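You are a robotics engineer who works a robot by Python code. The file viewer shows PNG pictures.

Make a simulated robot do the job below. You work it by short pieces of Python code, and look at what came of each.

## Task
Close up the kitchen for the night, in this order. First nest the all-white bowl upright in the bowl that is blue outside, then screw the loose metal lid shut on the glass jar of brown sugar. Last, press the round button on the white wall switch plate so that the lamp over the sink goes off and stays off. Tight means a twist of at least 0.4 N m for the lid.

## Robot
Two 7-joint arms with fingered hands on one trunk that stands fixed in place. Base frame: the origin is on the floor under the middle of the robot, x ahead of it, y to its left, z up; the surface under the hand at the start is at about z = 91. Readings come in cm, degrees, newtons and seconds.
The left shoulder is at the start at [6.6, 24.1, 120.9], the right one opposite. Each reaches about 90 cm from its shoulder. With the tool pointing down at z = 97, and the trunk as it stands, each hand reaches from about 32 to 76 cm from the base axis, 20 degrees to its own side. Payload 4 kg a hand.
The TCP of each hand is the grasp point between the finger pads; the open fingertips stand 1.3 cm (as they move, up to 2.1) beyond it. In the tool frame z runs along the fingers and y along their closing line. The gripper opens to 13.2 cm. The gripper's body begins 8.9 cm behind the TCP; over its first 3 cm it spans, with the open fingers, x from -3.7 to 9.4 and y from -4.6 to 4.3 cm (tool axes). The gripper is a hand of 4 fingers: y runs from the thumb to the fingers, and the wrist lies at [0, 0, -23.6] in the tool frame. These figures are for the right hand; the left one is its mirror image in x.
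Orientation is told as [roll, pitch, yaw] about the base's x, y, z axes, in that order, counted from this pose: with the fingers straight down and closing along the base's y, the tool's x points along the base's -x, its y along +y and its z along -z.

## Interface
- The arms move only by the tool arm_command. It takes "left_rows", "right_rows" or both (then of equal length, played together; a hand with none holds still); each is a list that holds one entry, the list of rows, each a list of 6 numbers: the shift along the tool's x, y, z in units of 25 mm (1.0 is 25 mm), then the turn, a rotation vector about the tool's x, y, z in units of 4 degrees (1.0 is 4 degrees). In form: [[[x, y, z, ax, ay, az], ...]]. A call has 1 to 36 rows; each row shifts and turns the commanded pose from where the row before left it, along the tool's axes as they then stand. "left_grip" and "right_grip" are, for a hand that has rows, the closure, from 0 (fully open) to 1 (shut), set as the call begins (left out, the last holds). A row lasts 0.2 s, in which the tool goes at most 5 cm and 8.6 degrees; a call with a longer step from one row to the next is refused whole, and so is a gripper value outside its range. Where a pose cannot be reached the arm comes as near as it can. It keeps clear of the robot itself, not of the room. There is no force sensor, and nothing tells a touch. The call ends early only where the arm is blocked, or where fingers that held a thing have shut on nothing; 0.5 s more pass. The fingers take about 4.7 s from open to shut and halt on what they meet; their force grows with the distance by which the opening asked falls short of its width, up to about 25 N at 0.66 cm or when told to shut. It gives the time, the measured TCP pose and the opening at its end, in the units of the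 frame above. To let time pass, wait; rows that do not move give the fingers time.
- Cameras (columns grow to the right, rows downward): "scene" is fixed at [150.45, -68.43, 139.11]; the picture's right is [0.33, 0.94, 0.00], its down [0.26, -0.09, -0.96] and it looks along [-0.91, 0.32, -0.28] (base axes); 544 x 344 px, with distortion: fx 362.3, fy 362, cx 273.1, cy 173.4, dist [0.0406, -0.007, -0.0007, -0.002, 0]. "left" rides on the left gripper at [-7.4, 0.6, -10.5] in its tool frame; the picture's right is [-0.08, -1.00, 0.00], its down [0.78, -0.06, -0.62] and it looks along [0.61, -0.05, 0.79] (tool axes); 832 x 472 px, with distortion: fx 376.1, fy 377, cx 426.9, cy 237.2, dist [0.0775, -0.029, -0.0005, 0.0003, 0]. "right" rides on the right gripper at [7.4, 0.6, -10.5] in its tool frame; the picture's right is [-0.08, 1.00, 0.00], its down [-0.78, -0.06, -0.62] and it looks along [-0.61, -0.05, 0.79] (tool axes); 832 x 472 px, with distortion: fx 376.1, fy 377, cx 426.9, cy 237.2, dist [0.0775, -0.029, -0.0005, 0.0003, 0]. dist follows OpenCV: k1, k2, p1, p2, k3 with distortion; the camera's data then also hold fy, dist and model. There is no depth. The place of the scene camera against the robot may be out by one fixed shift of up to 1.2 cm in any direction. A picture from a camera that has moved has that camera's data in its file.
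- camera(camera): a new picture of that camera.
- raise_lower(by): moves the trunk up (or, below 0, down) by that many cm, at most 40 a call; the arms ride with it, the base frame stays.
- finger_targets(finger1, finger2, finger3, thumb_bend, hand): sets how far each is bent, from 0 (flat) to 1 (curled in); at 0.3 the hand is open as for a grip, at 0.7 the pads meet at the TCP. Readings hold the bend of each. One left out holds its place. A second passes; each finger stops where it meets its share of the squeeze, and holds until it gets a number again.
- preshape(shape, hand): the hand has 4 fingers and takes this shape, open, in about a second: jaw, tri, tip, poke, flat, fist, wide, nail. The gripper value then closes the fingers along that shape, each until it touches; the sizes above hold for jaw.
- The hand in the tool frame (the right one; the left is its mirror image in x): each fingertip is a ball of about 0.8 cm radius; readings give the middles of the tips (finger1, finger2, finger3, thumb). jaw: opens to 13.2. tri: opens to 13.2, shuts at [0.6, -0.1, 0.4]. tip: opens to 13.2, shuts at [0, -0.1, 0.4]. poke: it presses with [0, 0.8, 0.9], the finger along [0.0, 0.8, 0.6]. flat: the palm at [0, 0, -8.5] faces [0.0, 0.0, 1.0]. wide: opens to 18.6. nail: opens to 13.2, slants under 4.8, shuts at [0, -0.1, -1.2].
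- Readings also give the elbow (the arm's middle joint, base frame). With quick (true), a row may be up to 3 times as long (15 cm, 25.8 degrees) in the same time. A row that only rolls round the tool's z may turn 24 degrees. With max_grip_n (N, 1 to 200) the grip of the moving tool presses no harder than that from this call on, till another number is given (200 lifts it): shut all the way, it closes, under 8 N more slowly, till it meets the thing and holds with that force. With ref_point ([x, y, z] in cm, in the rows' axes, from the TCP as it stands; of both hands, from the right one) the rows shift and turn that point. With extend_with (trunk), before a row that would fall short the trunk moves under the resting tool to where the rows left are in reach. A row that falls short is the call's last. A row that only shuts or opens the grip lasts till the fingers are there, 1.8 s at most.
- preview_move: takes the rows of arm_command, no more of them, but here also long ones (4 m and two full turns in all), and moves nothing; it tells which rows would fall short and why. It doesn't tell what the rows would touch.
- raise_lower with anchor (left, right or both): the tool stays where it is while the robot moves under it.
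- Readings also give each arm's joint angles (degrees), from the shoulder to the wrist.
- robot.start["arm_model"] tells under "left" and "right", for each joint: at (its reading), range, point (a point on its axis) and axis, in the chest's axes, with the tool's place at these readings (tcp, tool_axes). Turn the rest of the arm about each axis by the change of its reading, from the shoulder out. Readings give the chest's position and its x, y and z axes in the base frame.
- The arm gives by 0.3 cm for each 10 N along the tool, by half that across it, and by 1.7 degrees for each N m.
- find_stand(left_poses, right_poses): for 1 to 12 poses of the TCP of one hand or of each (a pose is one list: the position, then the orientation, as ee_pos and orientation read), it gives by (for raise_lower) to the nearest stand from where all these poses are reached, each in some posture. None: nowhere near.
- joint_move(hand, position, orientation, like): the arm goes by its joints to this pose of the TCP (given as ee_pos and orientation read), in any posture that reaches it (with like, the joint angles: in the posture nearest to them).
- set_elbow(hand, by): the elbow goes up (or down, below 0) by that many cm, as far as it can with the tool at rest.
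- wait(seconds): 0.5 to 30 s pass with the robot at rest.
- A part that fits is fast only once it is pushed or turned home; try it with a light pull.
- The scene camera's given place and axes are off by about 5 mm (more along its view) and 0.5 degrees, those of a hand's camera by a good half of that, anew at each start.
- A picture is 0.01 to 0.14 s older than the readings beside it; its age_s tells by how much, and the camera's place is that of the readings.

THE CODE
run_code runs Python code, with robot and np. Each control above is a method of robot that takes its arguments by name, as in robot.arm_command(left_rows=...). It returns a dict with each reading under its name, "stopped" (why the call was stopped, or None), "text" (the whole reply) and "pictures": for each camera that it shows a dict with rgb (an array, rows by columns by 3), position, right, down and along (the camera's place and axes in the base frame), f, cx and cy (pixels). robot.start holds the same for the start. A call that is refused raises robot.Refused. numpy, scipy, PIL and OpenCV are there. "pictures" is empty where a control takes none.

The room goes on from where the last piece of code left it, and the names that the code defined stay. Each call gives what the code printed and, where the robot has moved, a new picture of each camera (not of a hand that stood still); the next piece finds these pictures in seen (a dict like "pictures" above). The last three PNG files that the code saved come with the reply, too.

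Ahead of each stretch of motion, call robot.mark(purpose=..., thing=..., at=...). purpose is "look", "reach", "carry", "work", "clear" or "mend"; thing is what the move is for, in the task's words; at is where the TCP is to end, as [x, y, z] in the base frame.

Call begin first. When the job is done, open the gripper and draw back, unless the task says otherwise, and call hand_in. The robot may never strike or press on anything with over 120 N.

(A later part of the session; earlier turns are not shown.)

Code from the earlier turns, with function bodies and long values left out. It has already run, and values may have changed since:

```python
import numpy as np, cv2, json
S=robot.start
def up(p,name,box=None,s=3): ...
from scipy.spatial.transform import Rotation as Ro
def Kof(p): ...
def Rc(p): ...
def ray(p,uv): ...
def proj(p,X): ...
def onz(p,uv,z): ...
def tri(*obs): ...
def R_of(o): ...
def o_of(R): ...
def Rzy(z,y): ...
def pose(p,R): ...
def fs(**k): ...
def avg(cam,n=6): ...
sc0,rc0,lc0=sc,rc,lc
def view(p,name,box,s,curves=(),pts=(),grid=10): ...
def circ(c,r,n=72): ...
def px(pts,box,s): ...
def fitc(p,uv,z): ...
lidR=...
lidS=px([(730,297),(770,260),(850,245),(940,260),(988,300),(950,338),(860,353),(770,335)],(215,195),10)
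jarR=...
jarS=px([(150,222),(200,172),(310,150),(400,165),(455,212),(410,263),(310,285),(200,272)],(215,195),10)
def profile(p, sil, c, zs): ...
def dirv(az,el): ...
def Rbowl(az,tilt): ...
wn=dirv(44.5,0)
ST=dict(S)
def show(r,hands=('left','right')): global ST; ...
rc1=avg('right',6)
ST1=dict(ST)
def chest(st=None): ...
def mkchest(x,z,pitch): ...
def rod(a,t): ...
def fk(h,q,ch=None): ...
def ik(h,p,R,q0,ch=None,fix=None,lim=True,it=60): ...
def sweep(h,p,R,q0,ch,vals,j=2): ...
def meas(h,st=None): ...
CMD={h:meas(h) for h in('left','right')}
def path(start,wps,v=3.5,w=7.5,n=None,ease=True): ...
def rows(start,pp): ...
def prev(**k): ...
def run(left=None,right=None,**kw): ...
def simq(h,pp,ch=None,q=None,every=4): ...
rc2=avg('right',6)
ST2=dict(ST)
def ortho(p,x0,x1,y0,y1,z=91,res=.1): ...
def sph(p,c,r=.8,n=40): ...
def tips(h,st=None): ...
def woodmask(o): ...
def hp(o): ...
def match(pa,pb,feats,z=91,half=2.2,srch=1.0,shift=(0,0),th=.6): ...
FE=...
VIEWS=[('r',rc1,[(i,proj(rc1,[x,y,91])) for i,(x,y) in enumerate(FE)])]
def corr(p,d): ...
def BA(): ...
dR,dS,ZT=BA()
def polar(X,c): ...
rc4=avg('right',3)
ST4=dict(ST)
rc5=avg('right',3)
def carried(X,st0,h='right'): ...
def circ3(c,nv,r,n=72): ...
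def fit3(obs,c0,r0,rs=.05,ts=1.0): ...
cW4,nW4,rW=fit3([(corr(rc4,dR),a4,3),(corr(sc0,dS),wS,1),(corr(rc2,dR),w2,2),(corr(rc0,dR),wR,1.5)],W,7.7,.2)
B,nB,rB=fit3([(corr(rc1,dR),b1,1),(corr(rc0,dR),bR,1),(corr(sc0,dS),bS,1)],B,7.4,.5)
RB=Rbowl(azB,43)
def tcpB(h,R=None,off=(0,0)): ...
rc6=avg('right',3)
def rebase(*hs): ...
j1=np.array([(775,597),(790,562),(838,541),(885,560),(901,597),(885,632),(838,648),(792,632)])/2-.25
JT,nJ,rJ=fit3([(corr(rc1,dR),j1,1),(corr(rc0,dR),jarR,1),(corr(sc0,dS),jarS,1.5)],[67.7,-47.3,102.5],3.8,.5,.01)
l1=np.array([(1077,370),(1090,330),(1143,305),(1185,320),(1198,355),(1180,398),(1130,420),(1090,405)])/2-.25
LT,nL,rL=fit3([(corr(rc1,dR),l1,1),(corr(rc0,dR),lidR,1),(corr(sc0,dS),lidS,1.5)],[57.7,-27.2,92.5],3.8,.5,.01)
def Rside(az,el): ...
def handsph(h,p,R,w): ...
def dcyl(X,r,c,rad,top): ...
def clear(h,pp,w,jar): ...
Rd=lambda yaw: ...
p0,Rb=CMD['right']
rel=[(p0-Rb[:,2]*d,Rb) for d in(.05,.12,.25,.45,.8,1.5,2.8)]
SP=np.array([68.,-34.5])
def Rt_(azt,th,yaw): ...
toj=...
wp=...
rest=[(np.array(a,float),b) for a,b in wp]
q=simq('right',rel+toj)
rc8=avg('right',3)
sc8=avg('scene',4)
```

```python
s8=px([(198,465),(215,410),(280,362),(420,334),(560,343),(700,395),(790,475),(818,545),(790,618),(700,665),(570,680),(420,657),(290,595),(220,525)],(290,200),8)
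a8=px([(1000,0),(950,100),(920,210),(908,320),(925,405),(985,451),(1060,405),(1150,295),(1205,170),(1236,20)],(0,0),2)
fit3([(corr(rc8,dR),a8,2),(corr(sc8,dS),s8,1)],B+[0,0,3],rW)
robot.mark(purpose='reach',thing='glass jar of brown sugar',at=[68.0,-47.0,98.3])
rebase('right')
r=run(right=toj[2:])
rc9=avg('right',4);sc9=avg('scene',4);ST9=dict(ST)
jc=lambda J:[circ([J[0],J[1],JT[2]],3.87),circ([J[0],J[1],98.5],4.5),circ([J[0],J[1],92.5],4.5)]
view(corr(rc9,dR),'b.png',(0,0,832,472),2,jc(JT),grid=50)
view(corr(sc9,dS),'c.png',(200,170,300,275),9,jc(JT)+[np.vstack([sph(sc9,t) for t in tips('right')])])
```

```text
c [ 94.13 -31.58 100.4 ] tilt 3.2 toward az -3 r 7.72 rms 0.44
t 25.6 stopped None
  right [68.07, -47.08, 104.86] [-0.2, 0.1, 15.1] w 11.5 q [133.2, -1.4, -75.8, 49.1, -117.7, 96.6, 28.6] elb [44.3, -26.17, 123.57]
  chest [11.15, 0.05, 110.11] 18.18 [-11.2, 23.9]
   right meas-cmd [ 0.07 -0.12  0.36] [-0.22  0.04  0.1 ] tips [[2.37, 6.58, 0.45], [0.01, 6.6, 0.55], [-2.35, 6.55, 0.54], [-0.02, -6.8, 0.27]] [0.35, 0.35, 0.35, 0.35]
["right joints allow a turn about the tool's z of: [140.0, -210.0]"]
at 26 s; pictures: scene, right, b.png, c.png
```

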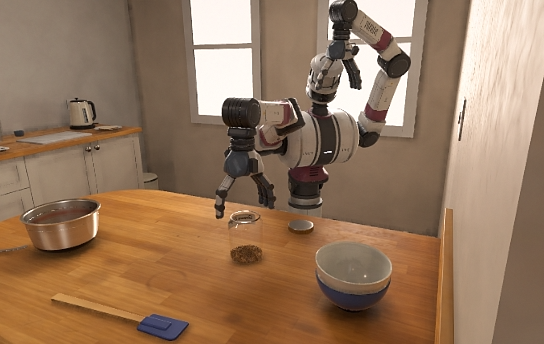

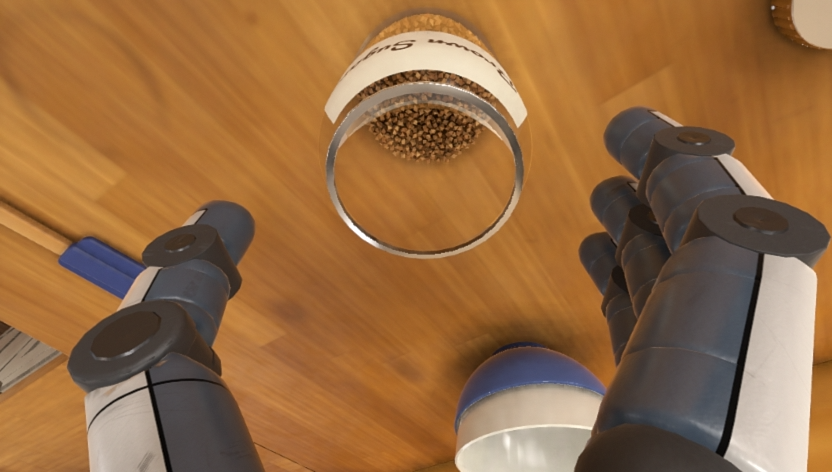

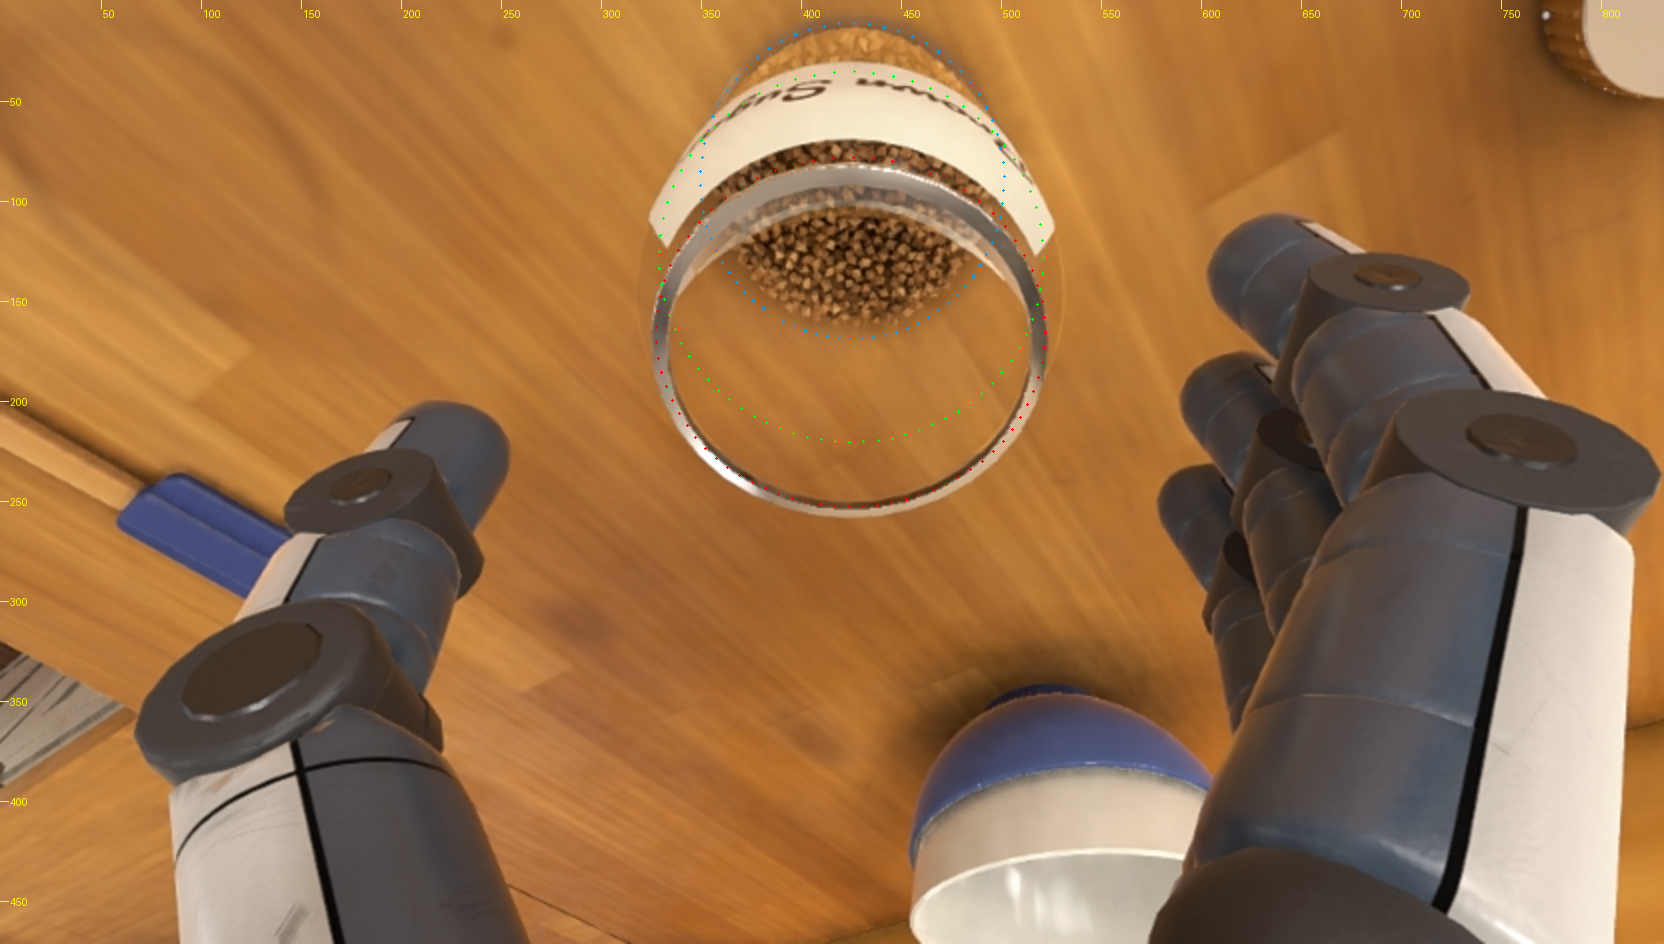

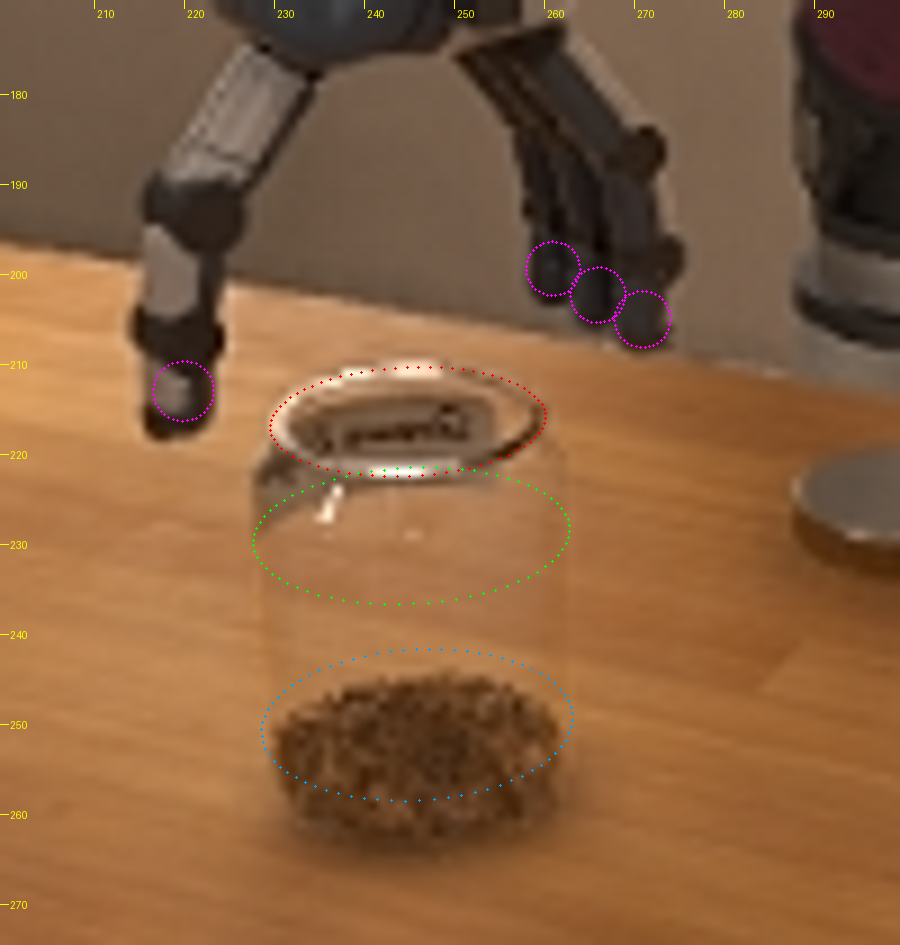

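```python
def addview(p,nm='r',th=.7):
    m=match(corr(rc1,dR),corr(p,dR),FEW,z=ZT,th=th);print(len(m),[(a[0],a[2].tolist(),a[3]) for a in m]);VIEWS.append((nm,p,[(a[0],a[1]) for a in m]))
# more features
o=ortho(rc1,35,105,-85,-12);g=hp(o);mk=cv2.erode(woodmask(o),np.ones((65,65),'u1'))
cs=cv2.goodFeaturesToTrack(g,90,.01,30,mask=mk,blockSize=25).reshape(-1,2)*.1+[35,-85]
cs=[c for c in cs if np.linalg.norm(FE-c,axis=1).min()>2 and np.linalg.norm(c-[73,-47.5])>11]
FE=np.vstack([FE,cs]);VIEWS[0]=('r',rc1,[(i,proj(rc1,[x,y,91])) for i,(x,y) in enumerate(FE)])
FEW=onz(corr(rc1,dR),np.array([u for _,u in VIEWS[0][2]]),ZT)[:,:2]
for p in(rc5,rc6,rc8,rc9):addview(p)
dR,dS,ZT=BA()
CAMT=np.array([7.45,.6,-10.45])
for pic,st in((rc0,S),(rc1,ST1),(rc2,ST2),(rc4,ST4),(rc9,ST9)):
    p,R=meas('right',st);f=fk('right',st['right_joint angles'],chest(st));print(R.T@(pic['position']-p),f[0]-p)
j9=px([(651,335),(665,262),(720,203),(790,170),(850,162),(920,172),(990,215),(1035,275),(1048,345),(1030,420),(980,478),(915,509),(850,518),(780,507),(715,470),(668,410)],(0,0),2)
JT,nJ,rJ=fit3([(corr(rc9,dR),j9,2),(corr(rc1,dR),j1,1),(corr(rc0,dR),jarR,1),(corr(sc0,dS),jarS,1.5)],JT,3.8,.5,.01)
for z in(101.8,102,102.2,102.4):print(fitc(corr(rc9,dR),j9,z),fitc(corr(rc1,dR),j1,z),fitc(corr(sc0,dS),jarS,z))
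```

```text
1 [(17, [-0.1, 0.2], 0.93)]
11 [(8, [0.2, -0.2], 0.98), (9, [0.3, -0.3], 0.97), (28, [0.3, -0.4], 0.97), (37, [0.4, -0.4], 0.93), (41, [0.4, -0.4], 0.97), (43, [0.4, -0.3], 0.93), (49, [0.2, -0.3], 0.92), (50, [0.2, -0.4], 0.94), (52, [0.3, -0.3], 0.92), (54, [0.5, -0.4], 0.94), (78, [0.2, -0.3], 0.91)]
27 [(8, [0.1, -0.2], 0.97), (9, [0.1, -0.2], 0.97), (10, [0.0, -0.2], 0.97), (20, [0.1, -0.1], 0.96), (24, [0.1, -0.1], 0.94), (27, [0.3, -0.1], 0.97), (28, [0.3, -0.3], 0.97), (30, [-0.4, -0.1], 0.94), (32, [-0.1, -0.2], 0.94), (33, [-0.1, -0.1], 0.93), (35, [0.1, -0.1], 0.96), (36, [0.3, 0.0], 0.96), (37, [0.3, -0.3], 0.94), (41, [0.3, -0.3], 0.96), (43, [0.3, -0.2], 0.95), (49, [0.1, -0.2], 0.95), (50, [0.2, -0.2], 0.95), (52, [0.2, -0.2], 0.94), (54, [0.4, -0.3], 0.94), (68, [0.0, -0.1], 0.92), (72, [0.0, -0.1], 0.95), (78, [0.2, -0.2], 0.94), (81, [0.0, -0.2], 0.95), (85, [-0.1, -0.2], 0.93), (86, [-0.2, 0.1], 0.94), (91, [0.0, -0.1], 0.94), (92, [0.4, -0.2], 0.89)]
30 [(4, [0.4, -0.4], 0.98), (5, [0.5, -0.4], 0.97), (8, [0.8, -0.2], 0.96), (9, [0.8, -0.2], 0.97), (10, [0.7, -0.1], 0.97), (13, [0.3, -0.3], 0.97), (15, [0.8, 0.1], 0.98), (19, [0.8, 0.1], 0.97), (20, [0.8, 0.0], 0.97), (24, [0.8, 0.1], 0.95), (27, [0.9, -0.1], 0.95), (32, [0.5, -0.1], 0.96), (33, [0.5, 0.0], 0.91), (35, [0.6, -0.1], 0.96), (36, [0.9, 0.0], 0.92), (40, [0.9, 0.1], 0.88), (46, [0.5, 0.4], 0.95), (49, [0.8, -0.1], 0.92), (50, [0.9, -0.1], 0.93), (52, [0.8, -0.2], 0.89), (53, [0.2, -0.3], 0.98), (62, [0.5, 0.1], 0.92), (68, [0.6, -0.1], 0.92), (69, [0.8, 0.2], 0.91), (71, [0.6, 0.3], 0.95), (72, [0.7, 0.1], 0.97), (73, [0.3, -0.4], 0.94), (83, [0.2, -0.4], 0.9), (86, [0.4, 0.3], 0.97), (91, [0.5, -0.1], 0.93)]
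hand [ 0.2  -0.12 -0.05 -0.18  0.12 -0.16] [0.05 0.06 0.09 0.06 0.07 0.1 ] 
scene [-0.11  0.2   0.16 -0.58  0.09  0.48] [0.36 0.39 0.32 0.22 0.21 0.21] 
z 91.0926633224073 0.1297965879520865 cost 37.27697139692961
[  7.5    0.61 -10.5 ] [ 0.01 -0.03 -0.11]
[  7.59   0.65 -10.33] [-0.01  0.   -0.06]
[  7.41   0.51 -10.33] [ 0.15  0.01 -0.12]
[  7.22   0.7  -10.66] [-0.01 -0.07  0.04]
[  7.54   0.61 -10.48] [ 0.04  0.1  -0.05]
c [ 67.95 -46.91 102.27] tilt 0.1 toward az -157 r 3.89 rms 0.54
[ 68.25 -46.87 101.8    4.04   0.03] [ 68.16 -46.85 101.8    3.94   0.06] [ 66.56 -46.55 101.8    4.15   0.17]
[ 68.13 -46.89 102.     3.98   0.03] [ 68.01 -46.83 102.     3.92   0.06] [ 67.01 -46.67 102.     4.12   0.17]
[ 68.02 -46.91 102.2    3.92   0.03] [ 67.87 -46.81 102.2    3.9    0.06] [ 67.47 -46.79 102.2    4.1    0.17]
[ 67.9  -46.93 102.4    3.86   0.03] [ 67.72 -46.79 102.4    3.88   0.06] [ 67.92 -46.91 102.4    4.08   0.17]
at 26 s; pictures: none, as the robot has not moved
```

```python
J0=JT.copy()
rebase('right');GJ=np.array([JT[0],JT[1],98.9])+0.1*Rd(15)[:,1]
pp=path(CMD['right'],[(GJ,Rd(15))],v=1.8)
r=run(right=pp,right_grip=0.2)
r=run(right=[CMD['right']],right_grip=1.0)
rc10=avg('right',3);sc10=avg('scene',4);ST10=dict(ST)
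view(corr(rc10,dR),'b.png',(0,0,832,472),2,jc(JT),grid=50)
view(corr(sc10,dS),'c.png',(200,170,300,275),9,jc(JT))
```

```text
t 27.0 stopped None
  right [67.96, -46.88, 98.65] [-0.2, 0.1, 15.0] w 10.38 q [129.1, -4.5, -73.9, 57.4, -115.3, 89.7, 25.2] elb [45.47, -24.5, 121.02]
  chest [11.16, 0.04, 110.11] 18.19 [-11.2, 23.9]
   right meas-cmd [ 0.03 -0.07 -0.25] [-0.22  0.04  0.  ] tips [[2.34, 6.06, 0.5], [-0.05, 6.15, 0.56], [-2.31, 6.01, 0.59], [0.08, -6.17, 0.37]] [0.38, 0.38, 0.38, 0.39]
["right joints allow a turn about the tool's z of: [150.0, -210.0]"]
t 29.1 stopped None
  right [67.94, -46.94, 98.6] [-0.1, 0.1, 15.0] w 7.59 q [129.2, -4.4, -74.0, 57.3, -115.3, 89.8, 25.1] elb [45.64, -24.54, 121.04]
  chest [11.17, 0.02, 110.11] 18.2 [-11.2, 23.9]
   right meas-cmd [ 0.01 -0.13 -0.3 ] [-0.12  0.07  0.  ] tips [[2.39, 4.4, 0.55], [0.04, 4.9, 0.47], [-2.28, 4.41, 0.49], [0.04, -5.03, 0.24]] [0.48, 0.45, 0.48, 0.47]
["right joints allow a turn about the tool's z of: [150.0, -210.0]"]
at 29 s; pictures: scene, right, b.png, c.png
```

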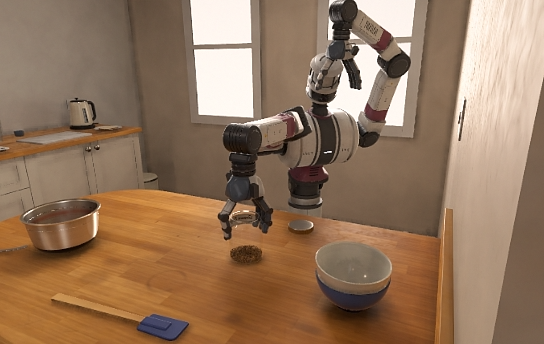

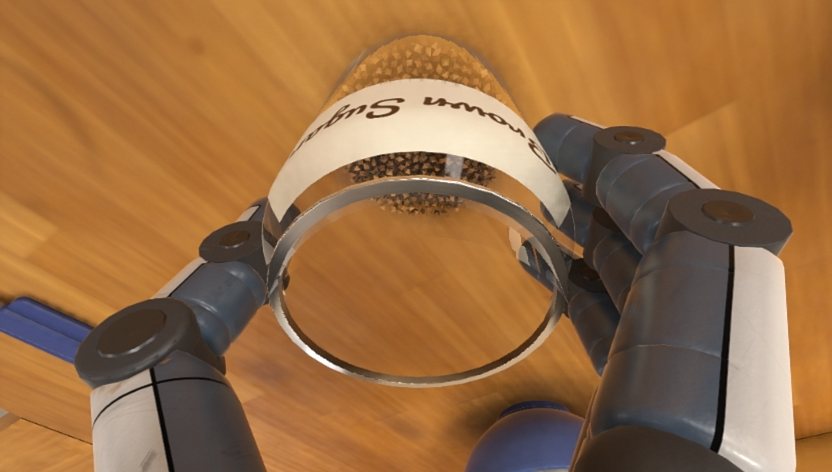

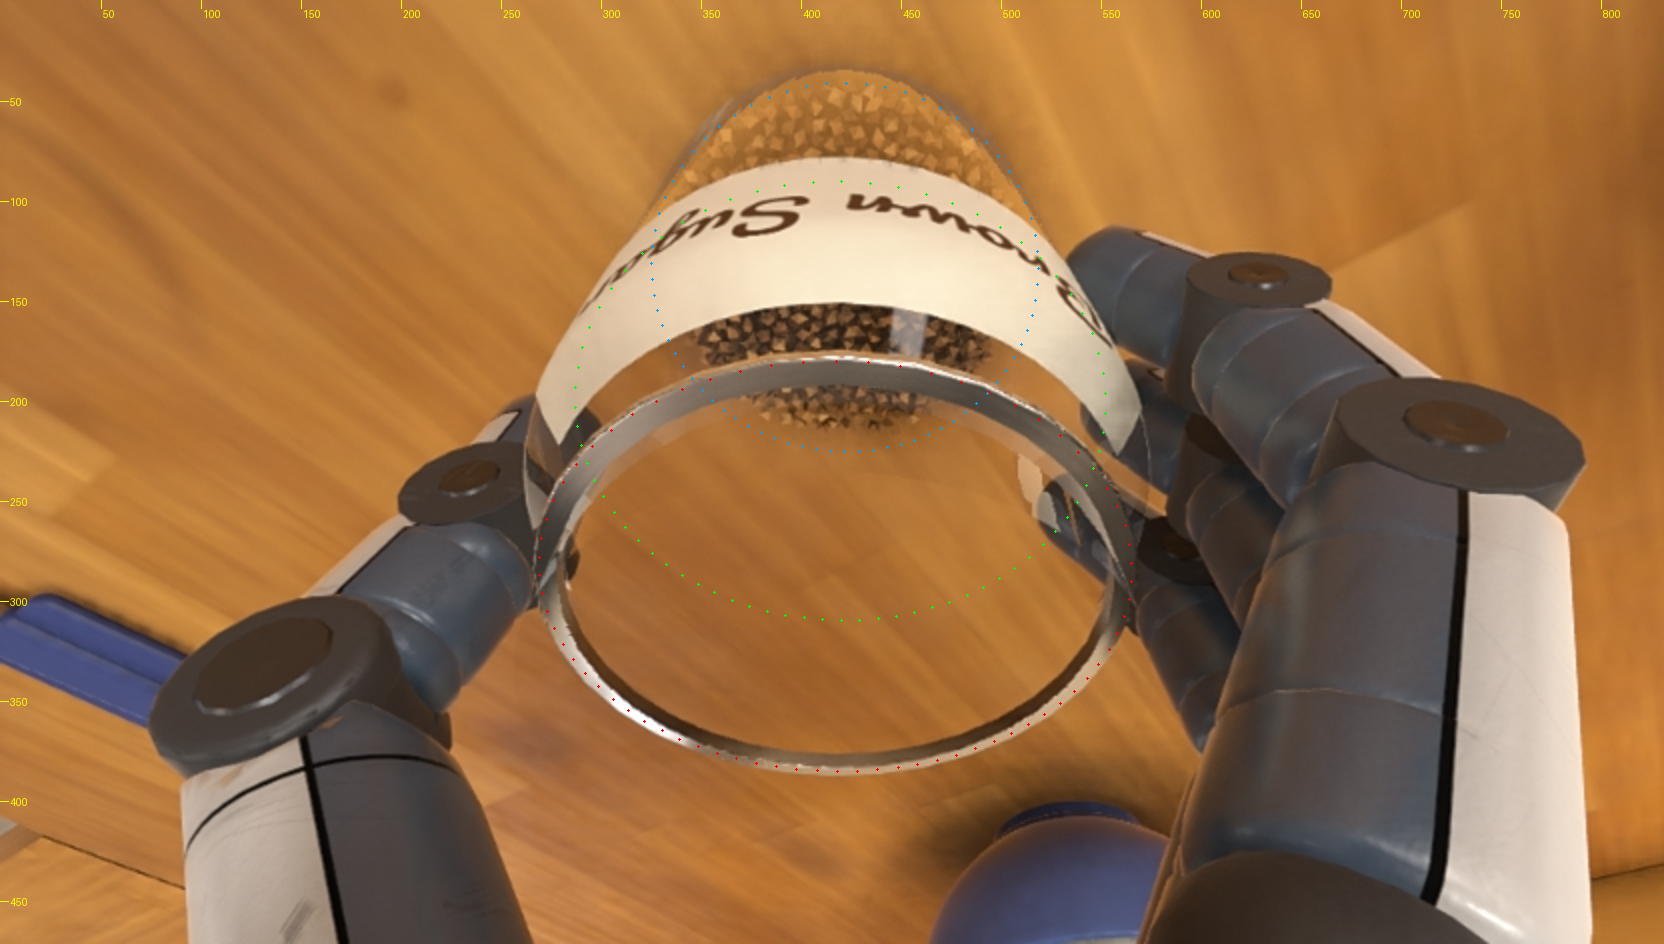

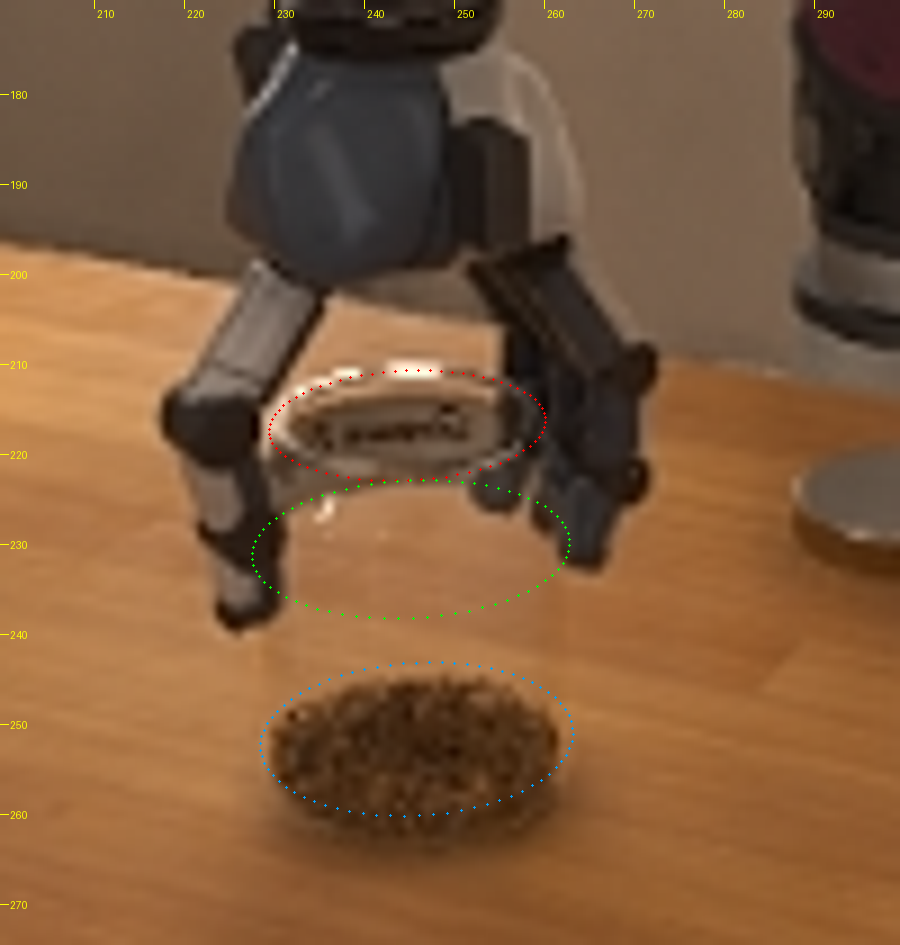

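```python
rebase('left')
def elbw(h,p,R):
    # worst wall distance of the elbow over all swivels
    s=fk(h,ST[h+'_joint angles'])[2][1];w=p-23.6*R[:,2];d=np.linalg.norm(w-s);u=(w-s)/d
    a=(34.45**2-31.83**2+d*d)/(2*d);rr=np.sqrt(max(34.45**2-a*a,0))+3
    return (s+a*u)@wn+rr*np.sqrt(1-(u@wn)**2)
azL=-65;RL=Rside(azL,-5)
LW=(np.array([60,-6,116.]),Rt_(-45,22,-55))
for SPx in([68,-34.5],[68,-35.5],[69,-35],[68,-36.5]):
    SPx=np.array(SPx,float);GL=np.r_[SPx,96]-RL@np.array([0,-.1,.4])
    rr=[(np.r_[68,-41,100.4],Rd(15)),(np.r_[SPx,98.9],Rd(15)),(np.r_[SPx,104.5],Rd(20)),(np.array([63,-30.5,105]),Rt_(143,5,55)),(np.array([57.7,-26.6,104]),Rt_(143,8,90)),(np.r_[LT[:2],96],Rd(95)),(np.r_[LT[:2],92.4],Rd(95)),(np.r_[LT[:2],96],Rd(95)),(np.array([58,-27,104.5]),Rt_(143,8,100)),(np.r_[SPx,106],Rd(150)),(np.r_[SPx,106],Rd(205))]
    ll=path(CMD['left'],[LW],n=3,ease=False)+[LW]*8
    l2=path(LW,[(GL-18*RL[:,2]+[0,0,3],Rt_(azL,58,azL)),(GL-8*RL[:,2],Rt_(azL,80,azL)),(GL,RL)],n=12,ease=False)
    rr+=[rr[-1]]*12;ll+=l2
    r2=[(np.r_[SPx,102.5],Rd(205-a)) for a in range(0,321,40)]
    print(SPx,prev(right=rr+r2,left=ll+[ll[-1]]*len(r2))['text'].split('\n')[:-2])
print([round(elbw('left',*x),1) for x in ll])
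simq('left',ll[:3]+l2,every=1)
```

```text
[ 68.  -34.5] ['left hand would fall short: row 2 (row 2: the arm would meet the other arm; short by 5.8 cm and 12.0 degrees; another posture of the arm reaches the last pose; with extend_with the robot looks for a place from which the rows are in reach)']
[ 68.  -35.5] ['left hand would fall short: row 2 (row 2: the arm would meet the other arm; short by 5.8 cm and 12.0 degrees; another posture of the arm reaches the last pose; with extend_with the robot looks for a place from which the rows are in reach)']
[ 69. -35.] ['left hand would fall short: row 2 (row 2: the arm would meet the other arm; short by 5.8 cm and 12.0 degrees; another posture of the arm reaches the last pose; with extend_with the robot looks for a place from which the rows are in reach)']
[ 68.  -36.5] ['left hand would fall short: row 2 (row 2: the arm would meet the other arm; short by 6.2 cm and 13.0 degrees; another posture of the arm reaches the last pose; with extend_with the robot looks for a place from which the rows are in reach)']
[np.float64(47.3), np.float64(50.8), np.float64(53.6), np.float64(53.6), np.float64(53.6), np.float64(53.6), np.float64(53.6), np.float64(53.6), np.float64(53.6), np.float64(53.6), np.float64(53.6), np.float64(55.3), np.float64(56.4), np.float64(57.2), np.float64(57.6), np.float64(57.7), np.float64(57.4), np.float64(56.8), np.float64(55.7), np.float64(53.9), np.float64(51.6), np.float64(48.7), np.float64(45.2)]
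   0 [ 43.3  -4.2 126.5] [161.   7.  93.  74. 137. 106. -31.] e 0.00 elb [ 34.  25. 137.] wr [ 42.  -3. 150.]
   1 [ 51.6  -5.1 121.3] [152.   9.  93.  78. 123.  96. -52.] e 0.00 elb [ 38.  27. 133.] wr [ 47.  -2. 144.]
   2 [ 60.  -6. 116.] [142.  12.  92.  78. 112.  85. -75.] e 0.00 elb [ 42.  28. 128.] wr [ 54.   0. 138.]
   3 [ 60.   -7.9 112.9] [138.  14.  92.  86. 107.  75. -71.] e 0.00 elb [ 42.  30. 127.] wr [ 53.   1. 134.]
   4 [ 60.   -9.9 110. ] [135.  16.  91.  92. 102.  66. -68.] e 0.00 elb [ 43.  31. 125.] wr [ 53.   1. 130.]
   5 [ 60.1 -12.1 107.3] [131.  17.  89.  97.  96.  58. -65.] e 0.00 elb [ 44.  31. 123.] wr [ 52.   0. 126.]
   6 [ 60.1 -14.3 105. ] [128.  17.  88. 100.  89.  50. -61.] e 0.00 elb [ 45.  31. 121.] wr [ 52.   0. 122.]
   7 [ 60.2 -16.7 102.9] [124.  16.  86. 101.  80.  42. -57.] e 0.00 elb [ 46.  31. 119.] wr [ 52.  -0. 118.]
   8 [ 60.3 -19.1 101.1] [120.  15.  85. 101.  70.  35. -52.] e 0.00 elb [ 46.  30. 116.] wr [ 52.  -1. 114.]
   9 [ 60.7 -21.6  99.5] [114.  13.  85. 100.  55.  31. -44.] e 0.01 elb [ 47.  29. 113.] wr [ 52.  -3. 110.]
   10 [ 62.1 -24.4  98.1] [106.  10.  88.  96.  41.  27. -39.] e 0.00 elb [ 47.  27. 108.] wr [ 53.  -4. 106.]
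   11 [ 63.7 -27.3  97.1] [ 97.   6.  92.  89.  29.  22. -38.] e 0.01 elb [ 47.  25. 103.] wr [ 54.  -6. 103.]
   12 [ 65.1 -30.1  96.5] [ 92.   1.  95.  80.  23.  17. -39.] e 0.00 elb [ 46.  21. 100.] wr [ 55.  -9. 100.]
   13 [ 66.5 -33.1  96.2] [ 91.  -5.  96.  71.  21.  13. -39.] e 0.00 elb [ 45.  18. 100.] wr [ 57. -12.  99.]
   14 [ 67.9 -36.1  96. ] [ 90. -12.  96.  59.  20.   7. -40.] e 0.01 elb [ 44.  14. 100.] wr [ 58. -15.  98.]
at 29 s; pictures: scene
```

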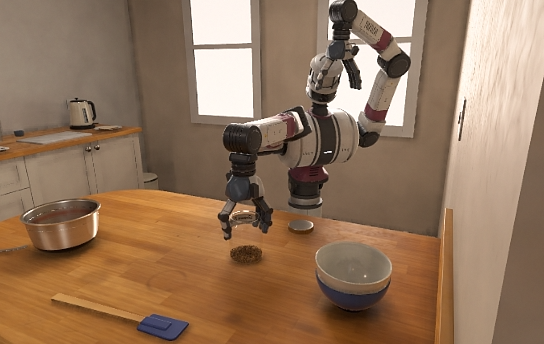

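```python
SP=np.array([68,-35.5]);GL=np.r_[SP,96]-RL@np.array([0,-.1,.4])
def fromwrist(w,R): return (np.array(w,float)+23.6*R[:,2],R)
LW=fromwrist([58,-2,135],Rt_(-45,20,-55))
c0=CMD['right'][0];dS_=np.r_[SP-JT[:2],0]
fr=[0,0,.03,.12,.25,.42,.6,.76,.89,.97,1,1,1,1];hz=[.3,.9,1.4,1.7,1.8,1.8,1.8,1.7,1.5,1.1,.7,.35,.12,0]
rr=[(c0+dS_*f+[0,0,h],Rd(15)) for f,h in zip(fr,hz)]
ll=path(CMD['left'],[fromwrist([47,1,148],Rt_(0,5,-30)),LW],n=len(rr))
print(prev(right=rr,left=ll)['text'])
print([round(float(elbw('left',*x)),1) for x in ll]);simq('left',ll,every=3);o=clear('left',ll,12,SP)
print(np.abs(np.array(rows(CMD['left'],ll))).max(0))
```

```text
every row is in reach
left fingertips at the last pose, as now bent (base frame): [[71.0, -5.4, 113.5], [69.8, -3.6, 112.7], [68.5, -1.9, 111.9], [57.5, -12.3, 112.0]]
right fingertips at the last pose, as now bent (base frame): [[64.7, -31.8, 98.3], [66.8, -30.7, 98.3], [69.1, -30.6, 98.3], [69.3, -40.3, 98.5]]
[44.6, 46.3, 47.6, 48.8, 49.7, 50.5, 51.4, 52.1, 52.6, 52.9, 53.0, 52.8, 52.3, 52.0]
   0 [ 36.3  -2.5 131.2] [168.   5.  93.  69. 150. 115. -13.] e 0.00 elb [ 30.  24. 139.] wr [ 37.  -3. 155.]
   3 [ 43.8   0.4 127.6] [160.  10.  93.  73. 137. 113. -34.] e 0.00 elb [ 34.  27. 137.] wr [ 43.   0. 151.]
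   6 [ 50.7   0.9 123.4] [153.  12.  93.  75. 126. 108. -52.] e 0.00 elb [ 37.  28. 134.] wr [ 48.   1. 147.]
   9 [ 57.   -1.4 118.8] [146.  12.  92.  75. 117.  98. -65.] e 0.00 elb [ 40.  28. 131.] wr [ 53.   1. 142.]
   12 [ 62.8  -6.6 113.7] [138.   7.  91.  70. 110.  87. -77.] e 0.00 elb [ 43.  26. 127.] wr [ 57.  -1. 136.]
   13 [ 63.7  -7.7 112.8] [137.   6.  91.  69. 109.  85. -79.] e 0.00 elb [ 43.  25. 126.] wr [ 58.  -2. 135.]
clear jar,bowl,table,wall [22.52 29.15 20.33 12.92] [13 13 13 12]
[1.03 0.56 0.99 0.15 0.57 1.3 ]
at 29 s; pictures: scene
```

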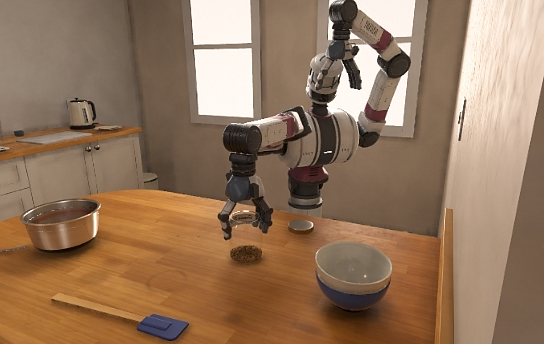

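```python
robot.mark(purpose='carry',thing='glass jar of brown sugar',at=[float(x) for x in rr[-1][0].round(1)])
r=run(right=rr,left=ll,left_grip=0.1)
rc11=avg('right',3);sc11=avg('scene',4);lc11=avg('left',3);ST11=dict(ST)
view(corr(rc11,dR),'b.png',(0,0,832,472),2,jc(SP)+[circ(LT,rL)],grid=50)
view(corr(sc11,dS),'c.png',(235,165,335,270),9,jc(SP))
```

```text
t 33.0 stopped None
  left [63.41, -8.01, 112.52] [3.3, -19.7, -55.7] w 11.81 q [135.8, 6.1, 92.3, 69.4, 107.5, 85.5, -78.7] elb [43.03, 25.03, 126.01]
  right [67.99, -35.4, 98.87] [-0.1, 0.1, 15.0] w 7.59 q [141.3, -15.5, -51.9, 69.7, -130.5, 78.9, 36.0] elb [42.0, -17.44, 126.59]
  chest [11.0, -0.05, 110.2] 17.96 [-11.2, 23.9]
   left meas-cmd [-0.3 -0.3 -0.3] [-0.18  0.24 -0.18] tips [[-2.3, 6.74, 0.52], [0.0, 6.68, 0.55], [2.3, 6.68, 0.51], [-0.06, -6.86, 0.36]] [0.34, 0.34, 0.34, 0.34]
   right meas-cmd [ 0.02  0.   -0.03] [-0.12  0.07  0.  ] tips [[2.29, 4.28, 0.48], [0.04, 4.9, 0.47], [-2.28, 4.41, 0.49], [0.04, -5.03, 0.24]] [0.49, 0.45, 0.48, 0.47]
["left joints allow a turn about the tool's z of: [90.0, -270.0]", "right joints allow a turn about the tool's z of: [30.0, -220.0]"]
at 33 s; pictures: scene, right, left, b.png, c.png
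```

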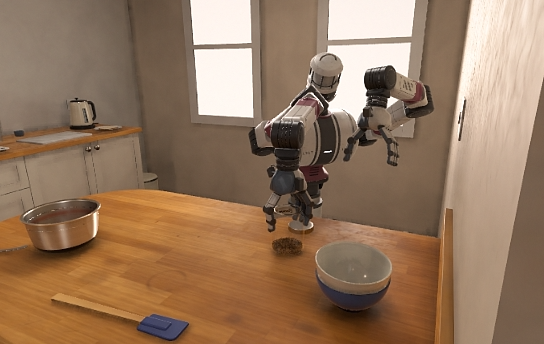

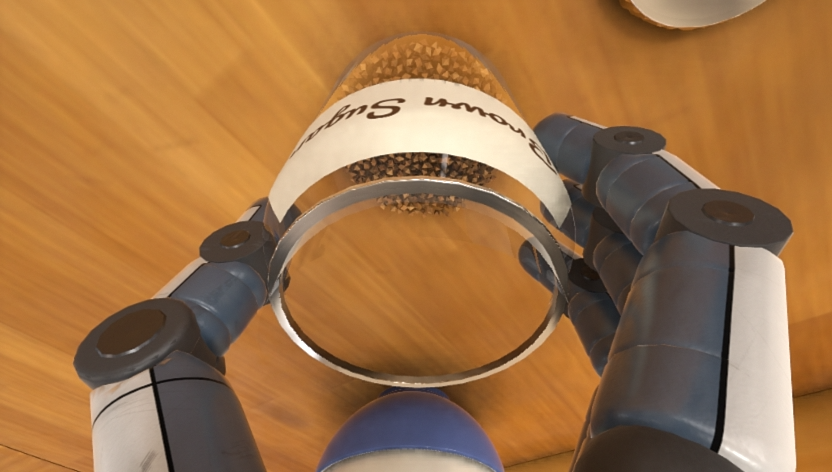

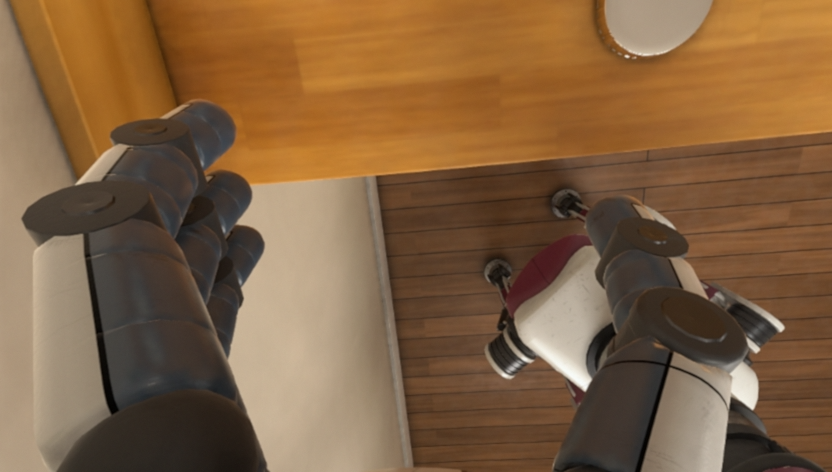

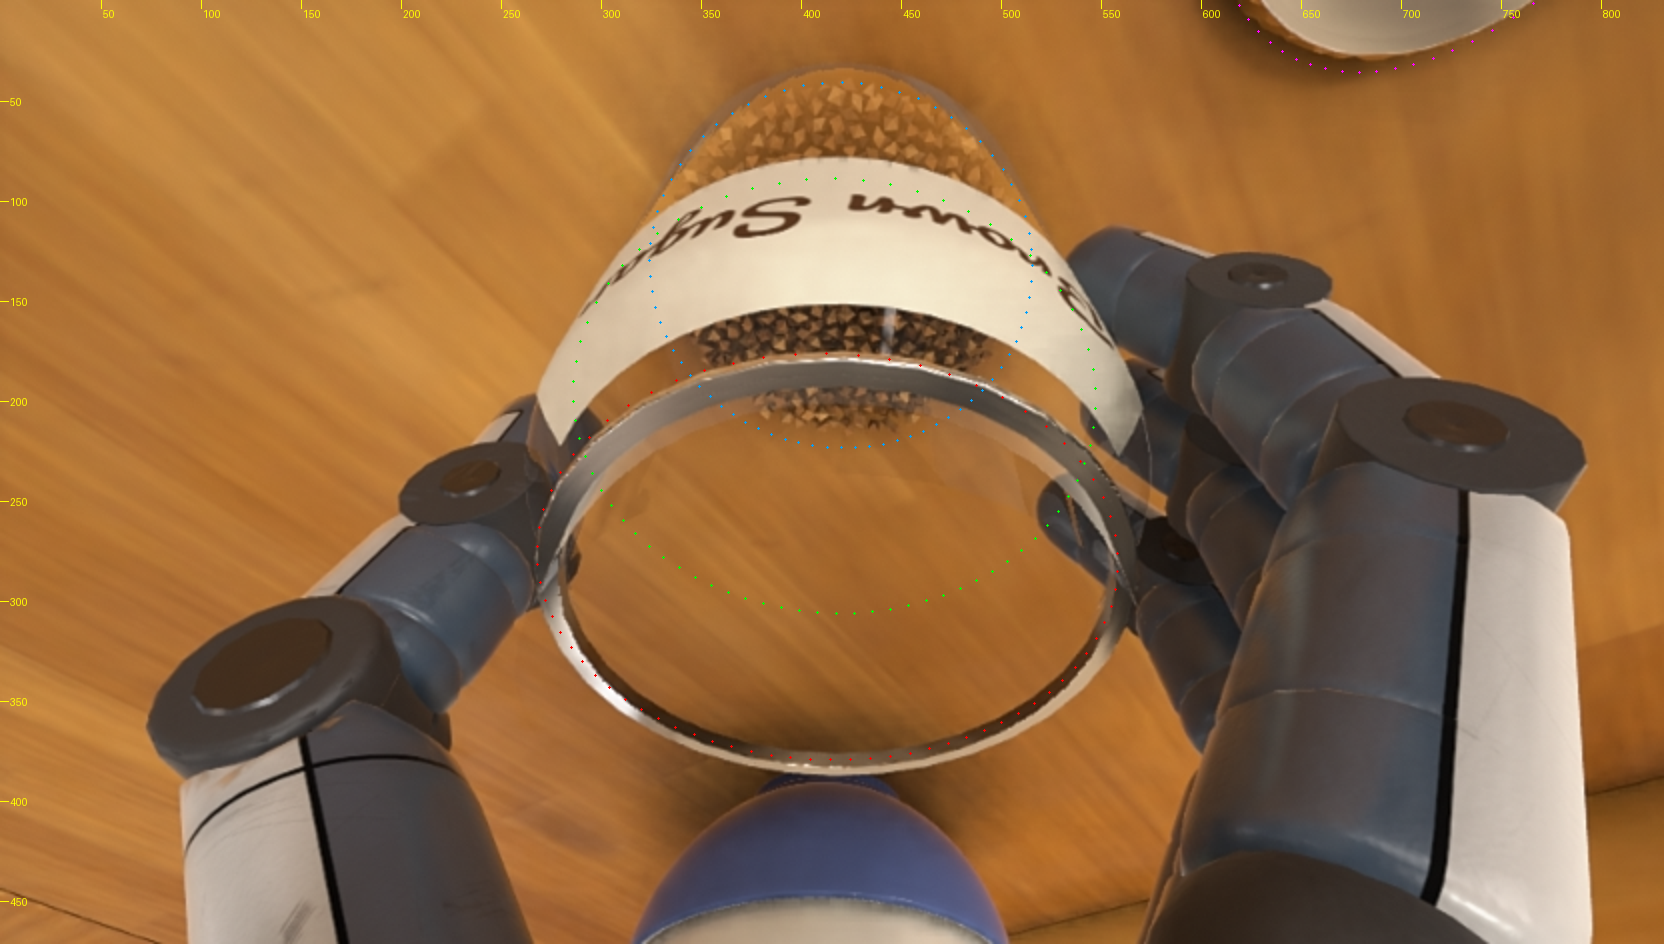

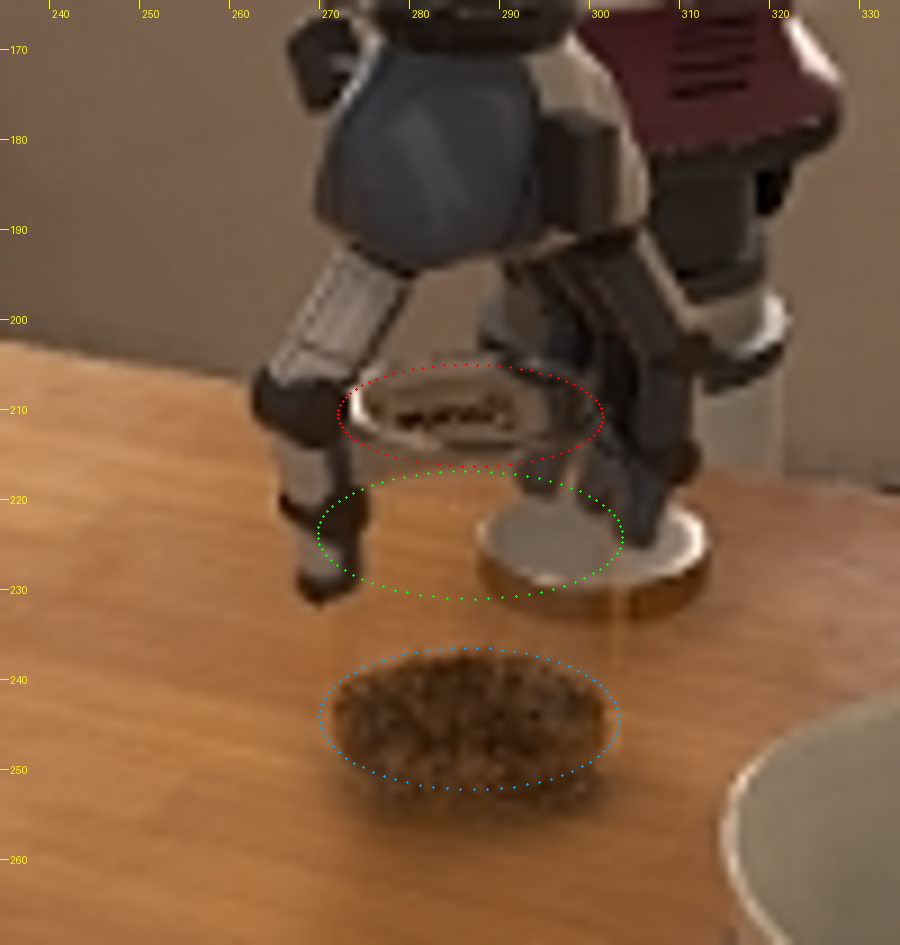

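```python
c0=CMD['right'][0]
r=run(right=[(c0+[0,0,-.18],Rd(15)),(c0+[0,0,-.33],Rd(15))])
rc12=avg('right',3);sc12=avg('scene',4)
LT,nL,rL=fit3([(corr(rc1,dR),l1,1),(corr(rc0,dR),lidR,1),(corr(sc0,dS),lidS,1.5),(corr(rc11,dR),px([(1262,0),(1300,35),(1370,54),(1450,42),(1530,2)],(0,0),2),2),(corr(rc9,dR),px([(1586,0),(1590,50),(1620,85),(1660,98)],(0,0),2),2)],[57.7,-27.2,92.5],3.8,.5,.01)
c0=CMD['right'][0]
pr=[(c0,Rd(15))]*3+[(c0+[0,0,h],Rd(15)) for h in(.4,1.6,3.4,5.0)]
pl_=path(pr[-1],[(np.r_[SP+[-1,.8],105],Rt_(143,1,23)),([63,-31,105.3],Rt_(143,5,52)),([58.2,-27.2,103.6],Rt_(143,7,82)),(np.r_[LT[:2],99.5],Rt_(143,3,93)),(np.r_[LT[:2],95.5],Rd(95))],v=2.5,w=8,ease=False)
print(len(pl_),prev(right=pr+pl_+[(np.r_[LT[:2],z],Rd(95)) for z in(94,92.3)])['text'])
o=clear('right',pl_,10.6,SP);print(o[:,0])
view(corr(sc12,dS),'c.png',(235,165,335,270),9,jc(SP))
```

```text
t 33.7 stopped None
  right [67.99, -35.5, 98.64] [-0.1, 0.0, 15.0] w 7.59 q [141.0, -15.3, -51.9, 69.7, -130.4, 78.6, 35.8] elb [42.1, -17.58, 126.39]
  chest [10.98, 0.01, 110.23] 17.91 [-11.2, 23.9]
   right meas-cmd [ 0.02 -0.1   0.07] [-0.1  -0.03 -0.  ] tips [[2.29, 4.28, 0.48], [0.04, 4.9, 0.47], [-2.28, 4.41, 0.49], [0.04, -5.03, 0.24]] [0.49, 0.45, 0.48, 0.47]
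["right joints allow a turn about the tool's z of: [30.0, -220.0]"]
c [ 57.64 -26.99  92.67] tilt 0.1 toward az -152 r 3.78 rms 0.53
12 every row is in reach
right fingertips at the last pose, as now bent (base frame): [[53.6, -29.7, 91.7], [52.8, -27.4, 91.7], [53.1, -25.1, 91.7], [62.7, -26.6, 91.9]]
clear jar,bowl,table,wall [ 1.03 17.67  3.35 32.09] [ 6  2 11  0]
[1.72 1.63 1.61 1.53 1.44 1.21 1.03 2.22 3.23 3.7  4.09 4.26]
at 34 s; pictures: scene, c.png
```

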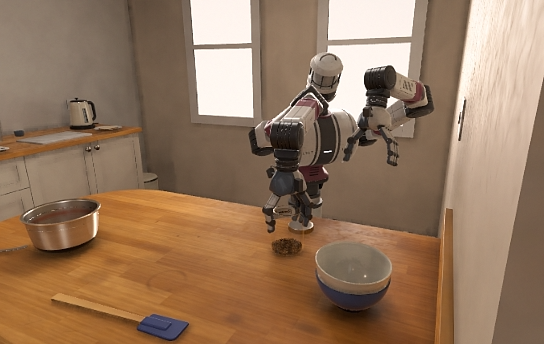

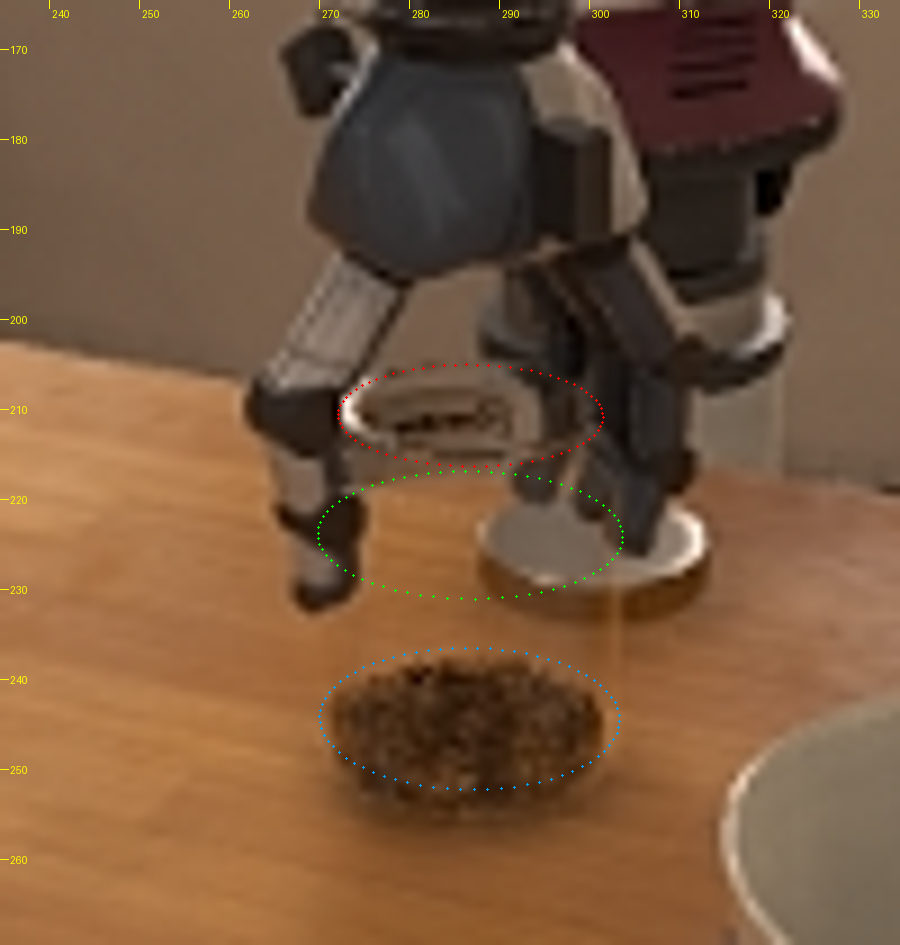

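```python
pr=[(c0,Rd(15))]*3+[(c0+[0,0,h],Rd(15)) for h in(.4,1.7,3.7,5.6)]
pl_=path(pr[-1],[(np.r_[SP+[-1,.8],105.7],Rt_(143,1,23)),([63,-31,106.1],Rt_(143,6,52)),([58.0,-27.1,104.4],Rt_(143,8,82)),(np.r_[LT[:2],99.5],Rt_(143,4,93)),(np.r_[LT[:2],95.5],Rd(95))],v=2.5,w=8,ease=False)
t=prev(right=pr+pl_)['text'];print(t);o=clear('right',pl_,10.6,SP)
if t.startswith('every'):
    robot.mark(purpose='clear',thing='glass jar of brown sugar',at=[float(x) for x in pr[-1][0].round(1)])
    r=run(right=pr[:1],right_grip=0.2)
    robot.mark(purpose='reach',thing='metal lid',at=[57.6,-27.0,92.5])
    r=run(right=pr[3:]+pl_)
    rc13=avg('right',4);sc13=avg('scene',4);lc13=avg('left',3);ST13=dict(ST)
    view(corr(rc13,dR),'b.png',(0,0,832,472),2,[circ(LT,rL),circ([LT[0],LT[1],ZT],3.9)],grid=50)
    view(corr(sc13,dS),'c.png',(250,170,350,270),9,jc(SP)+[circ(LT,rL)])
```

```text
every row is in reach
right fingertips at the last pose, as now bent (base frame): [[53.6, -29.7, 94.9], [52.8, -27.4, 94.9], [53.1, -25.1, 94.9], [62.7, -26.6, 95.1]]
clear jar,bowl,table,wall [ 1.66 17.81  3.35 32.05] [ 6  2 12  0]
t 35.1 stopped None
  right [67.91, -35.56, 98.39] [-0.1, 0.1, 15.0] w 10.39 q [141.1, -15.5, -51.8, 70.1, -130.4, 78.4, 35.7] elb [42.29, -17.64, 126.48]
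  chest [11.01, 0.01, 110.21] 17.96 [-11.2, 23.9]
   right meas-cmd [-0.06 -0.16 -0.18] [-0.12  0.07  0.  ] tips [[2.27, 5.99, 0.54], [-0.06, 6.13, 0.49], [-2.35, 6.05, 0.49], [-0.01, -6.22, 0.29]] [0.38, 0.38, 0.38, 0.39]
["right joints allow a turn about the tool's z of: [30.0, -220.0]"]
t 39.0 stopped None
  right [57.59, -26.75, 96.47] [-3.2, 2.5, 95.1] w 10.5 q [168.1, -17.5, -18.9, 105.7, -149.7, 49.4, -33.2] elb [31.97, -14.68, 136.62]
  chest [10.75, 0.08, 110.2] 17.96 [-11.2, 23.9]
   right meas-cmd [-0.05  0.24  0.97] [-2.21 -3.41  0.17] tips [[2.27, 5.99, 0.54], [-0.06, 6.13, 0.49], [-2.35, 6.05, 0.49], [-0.01, -6.22, 0.29]] [0.38, 0.38, 0.38, 0.38]
["right joints allow a turn about the tool's z of: [0.0, -150.0]"]
at 39 s; pictures: scene, right, b.png, c.png
```

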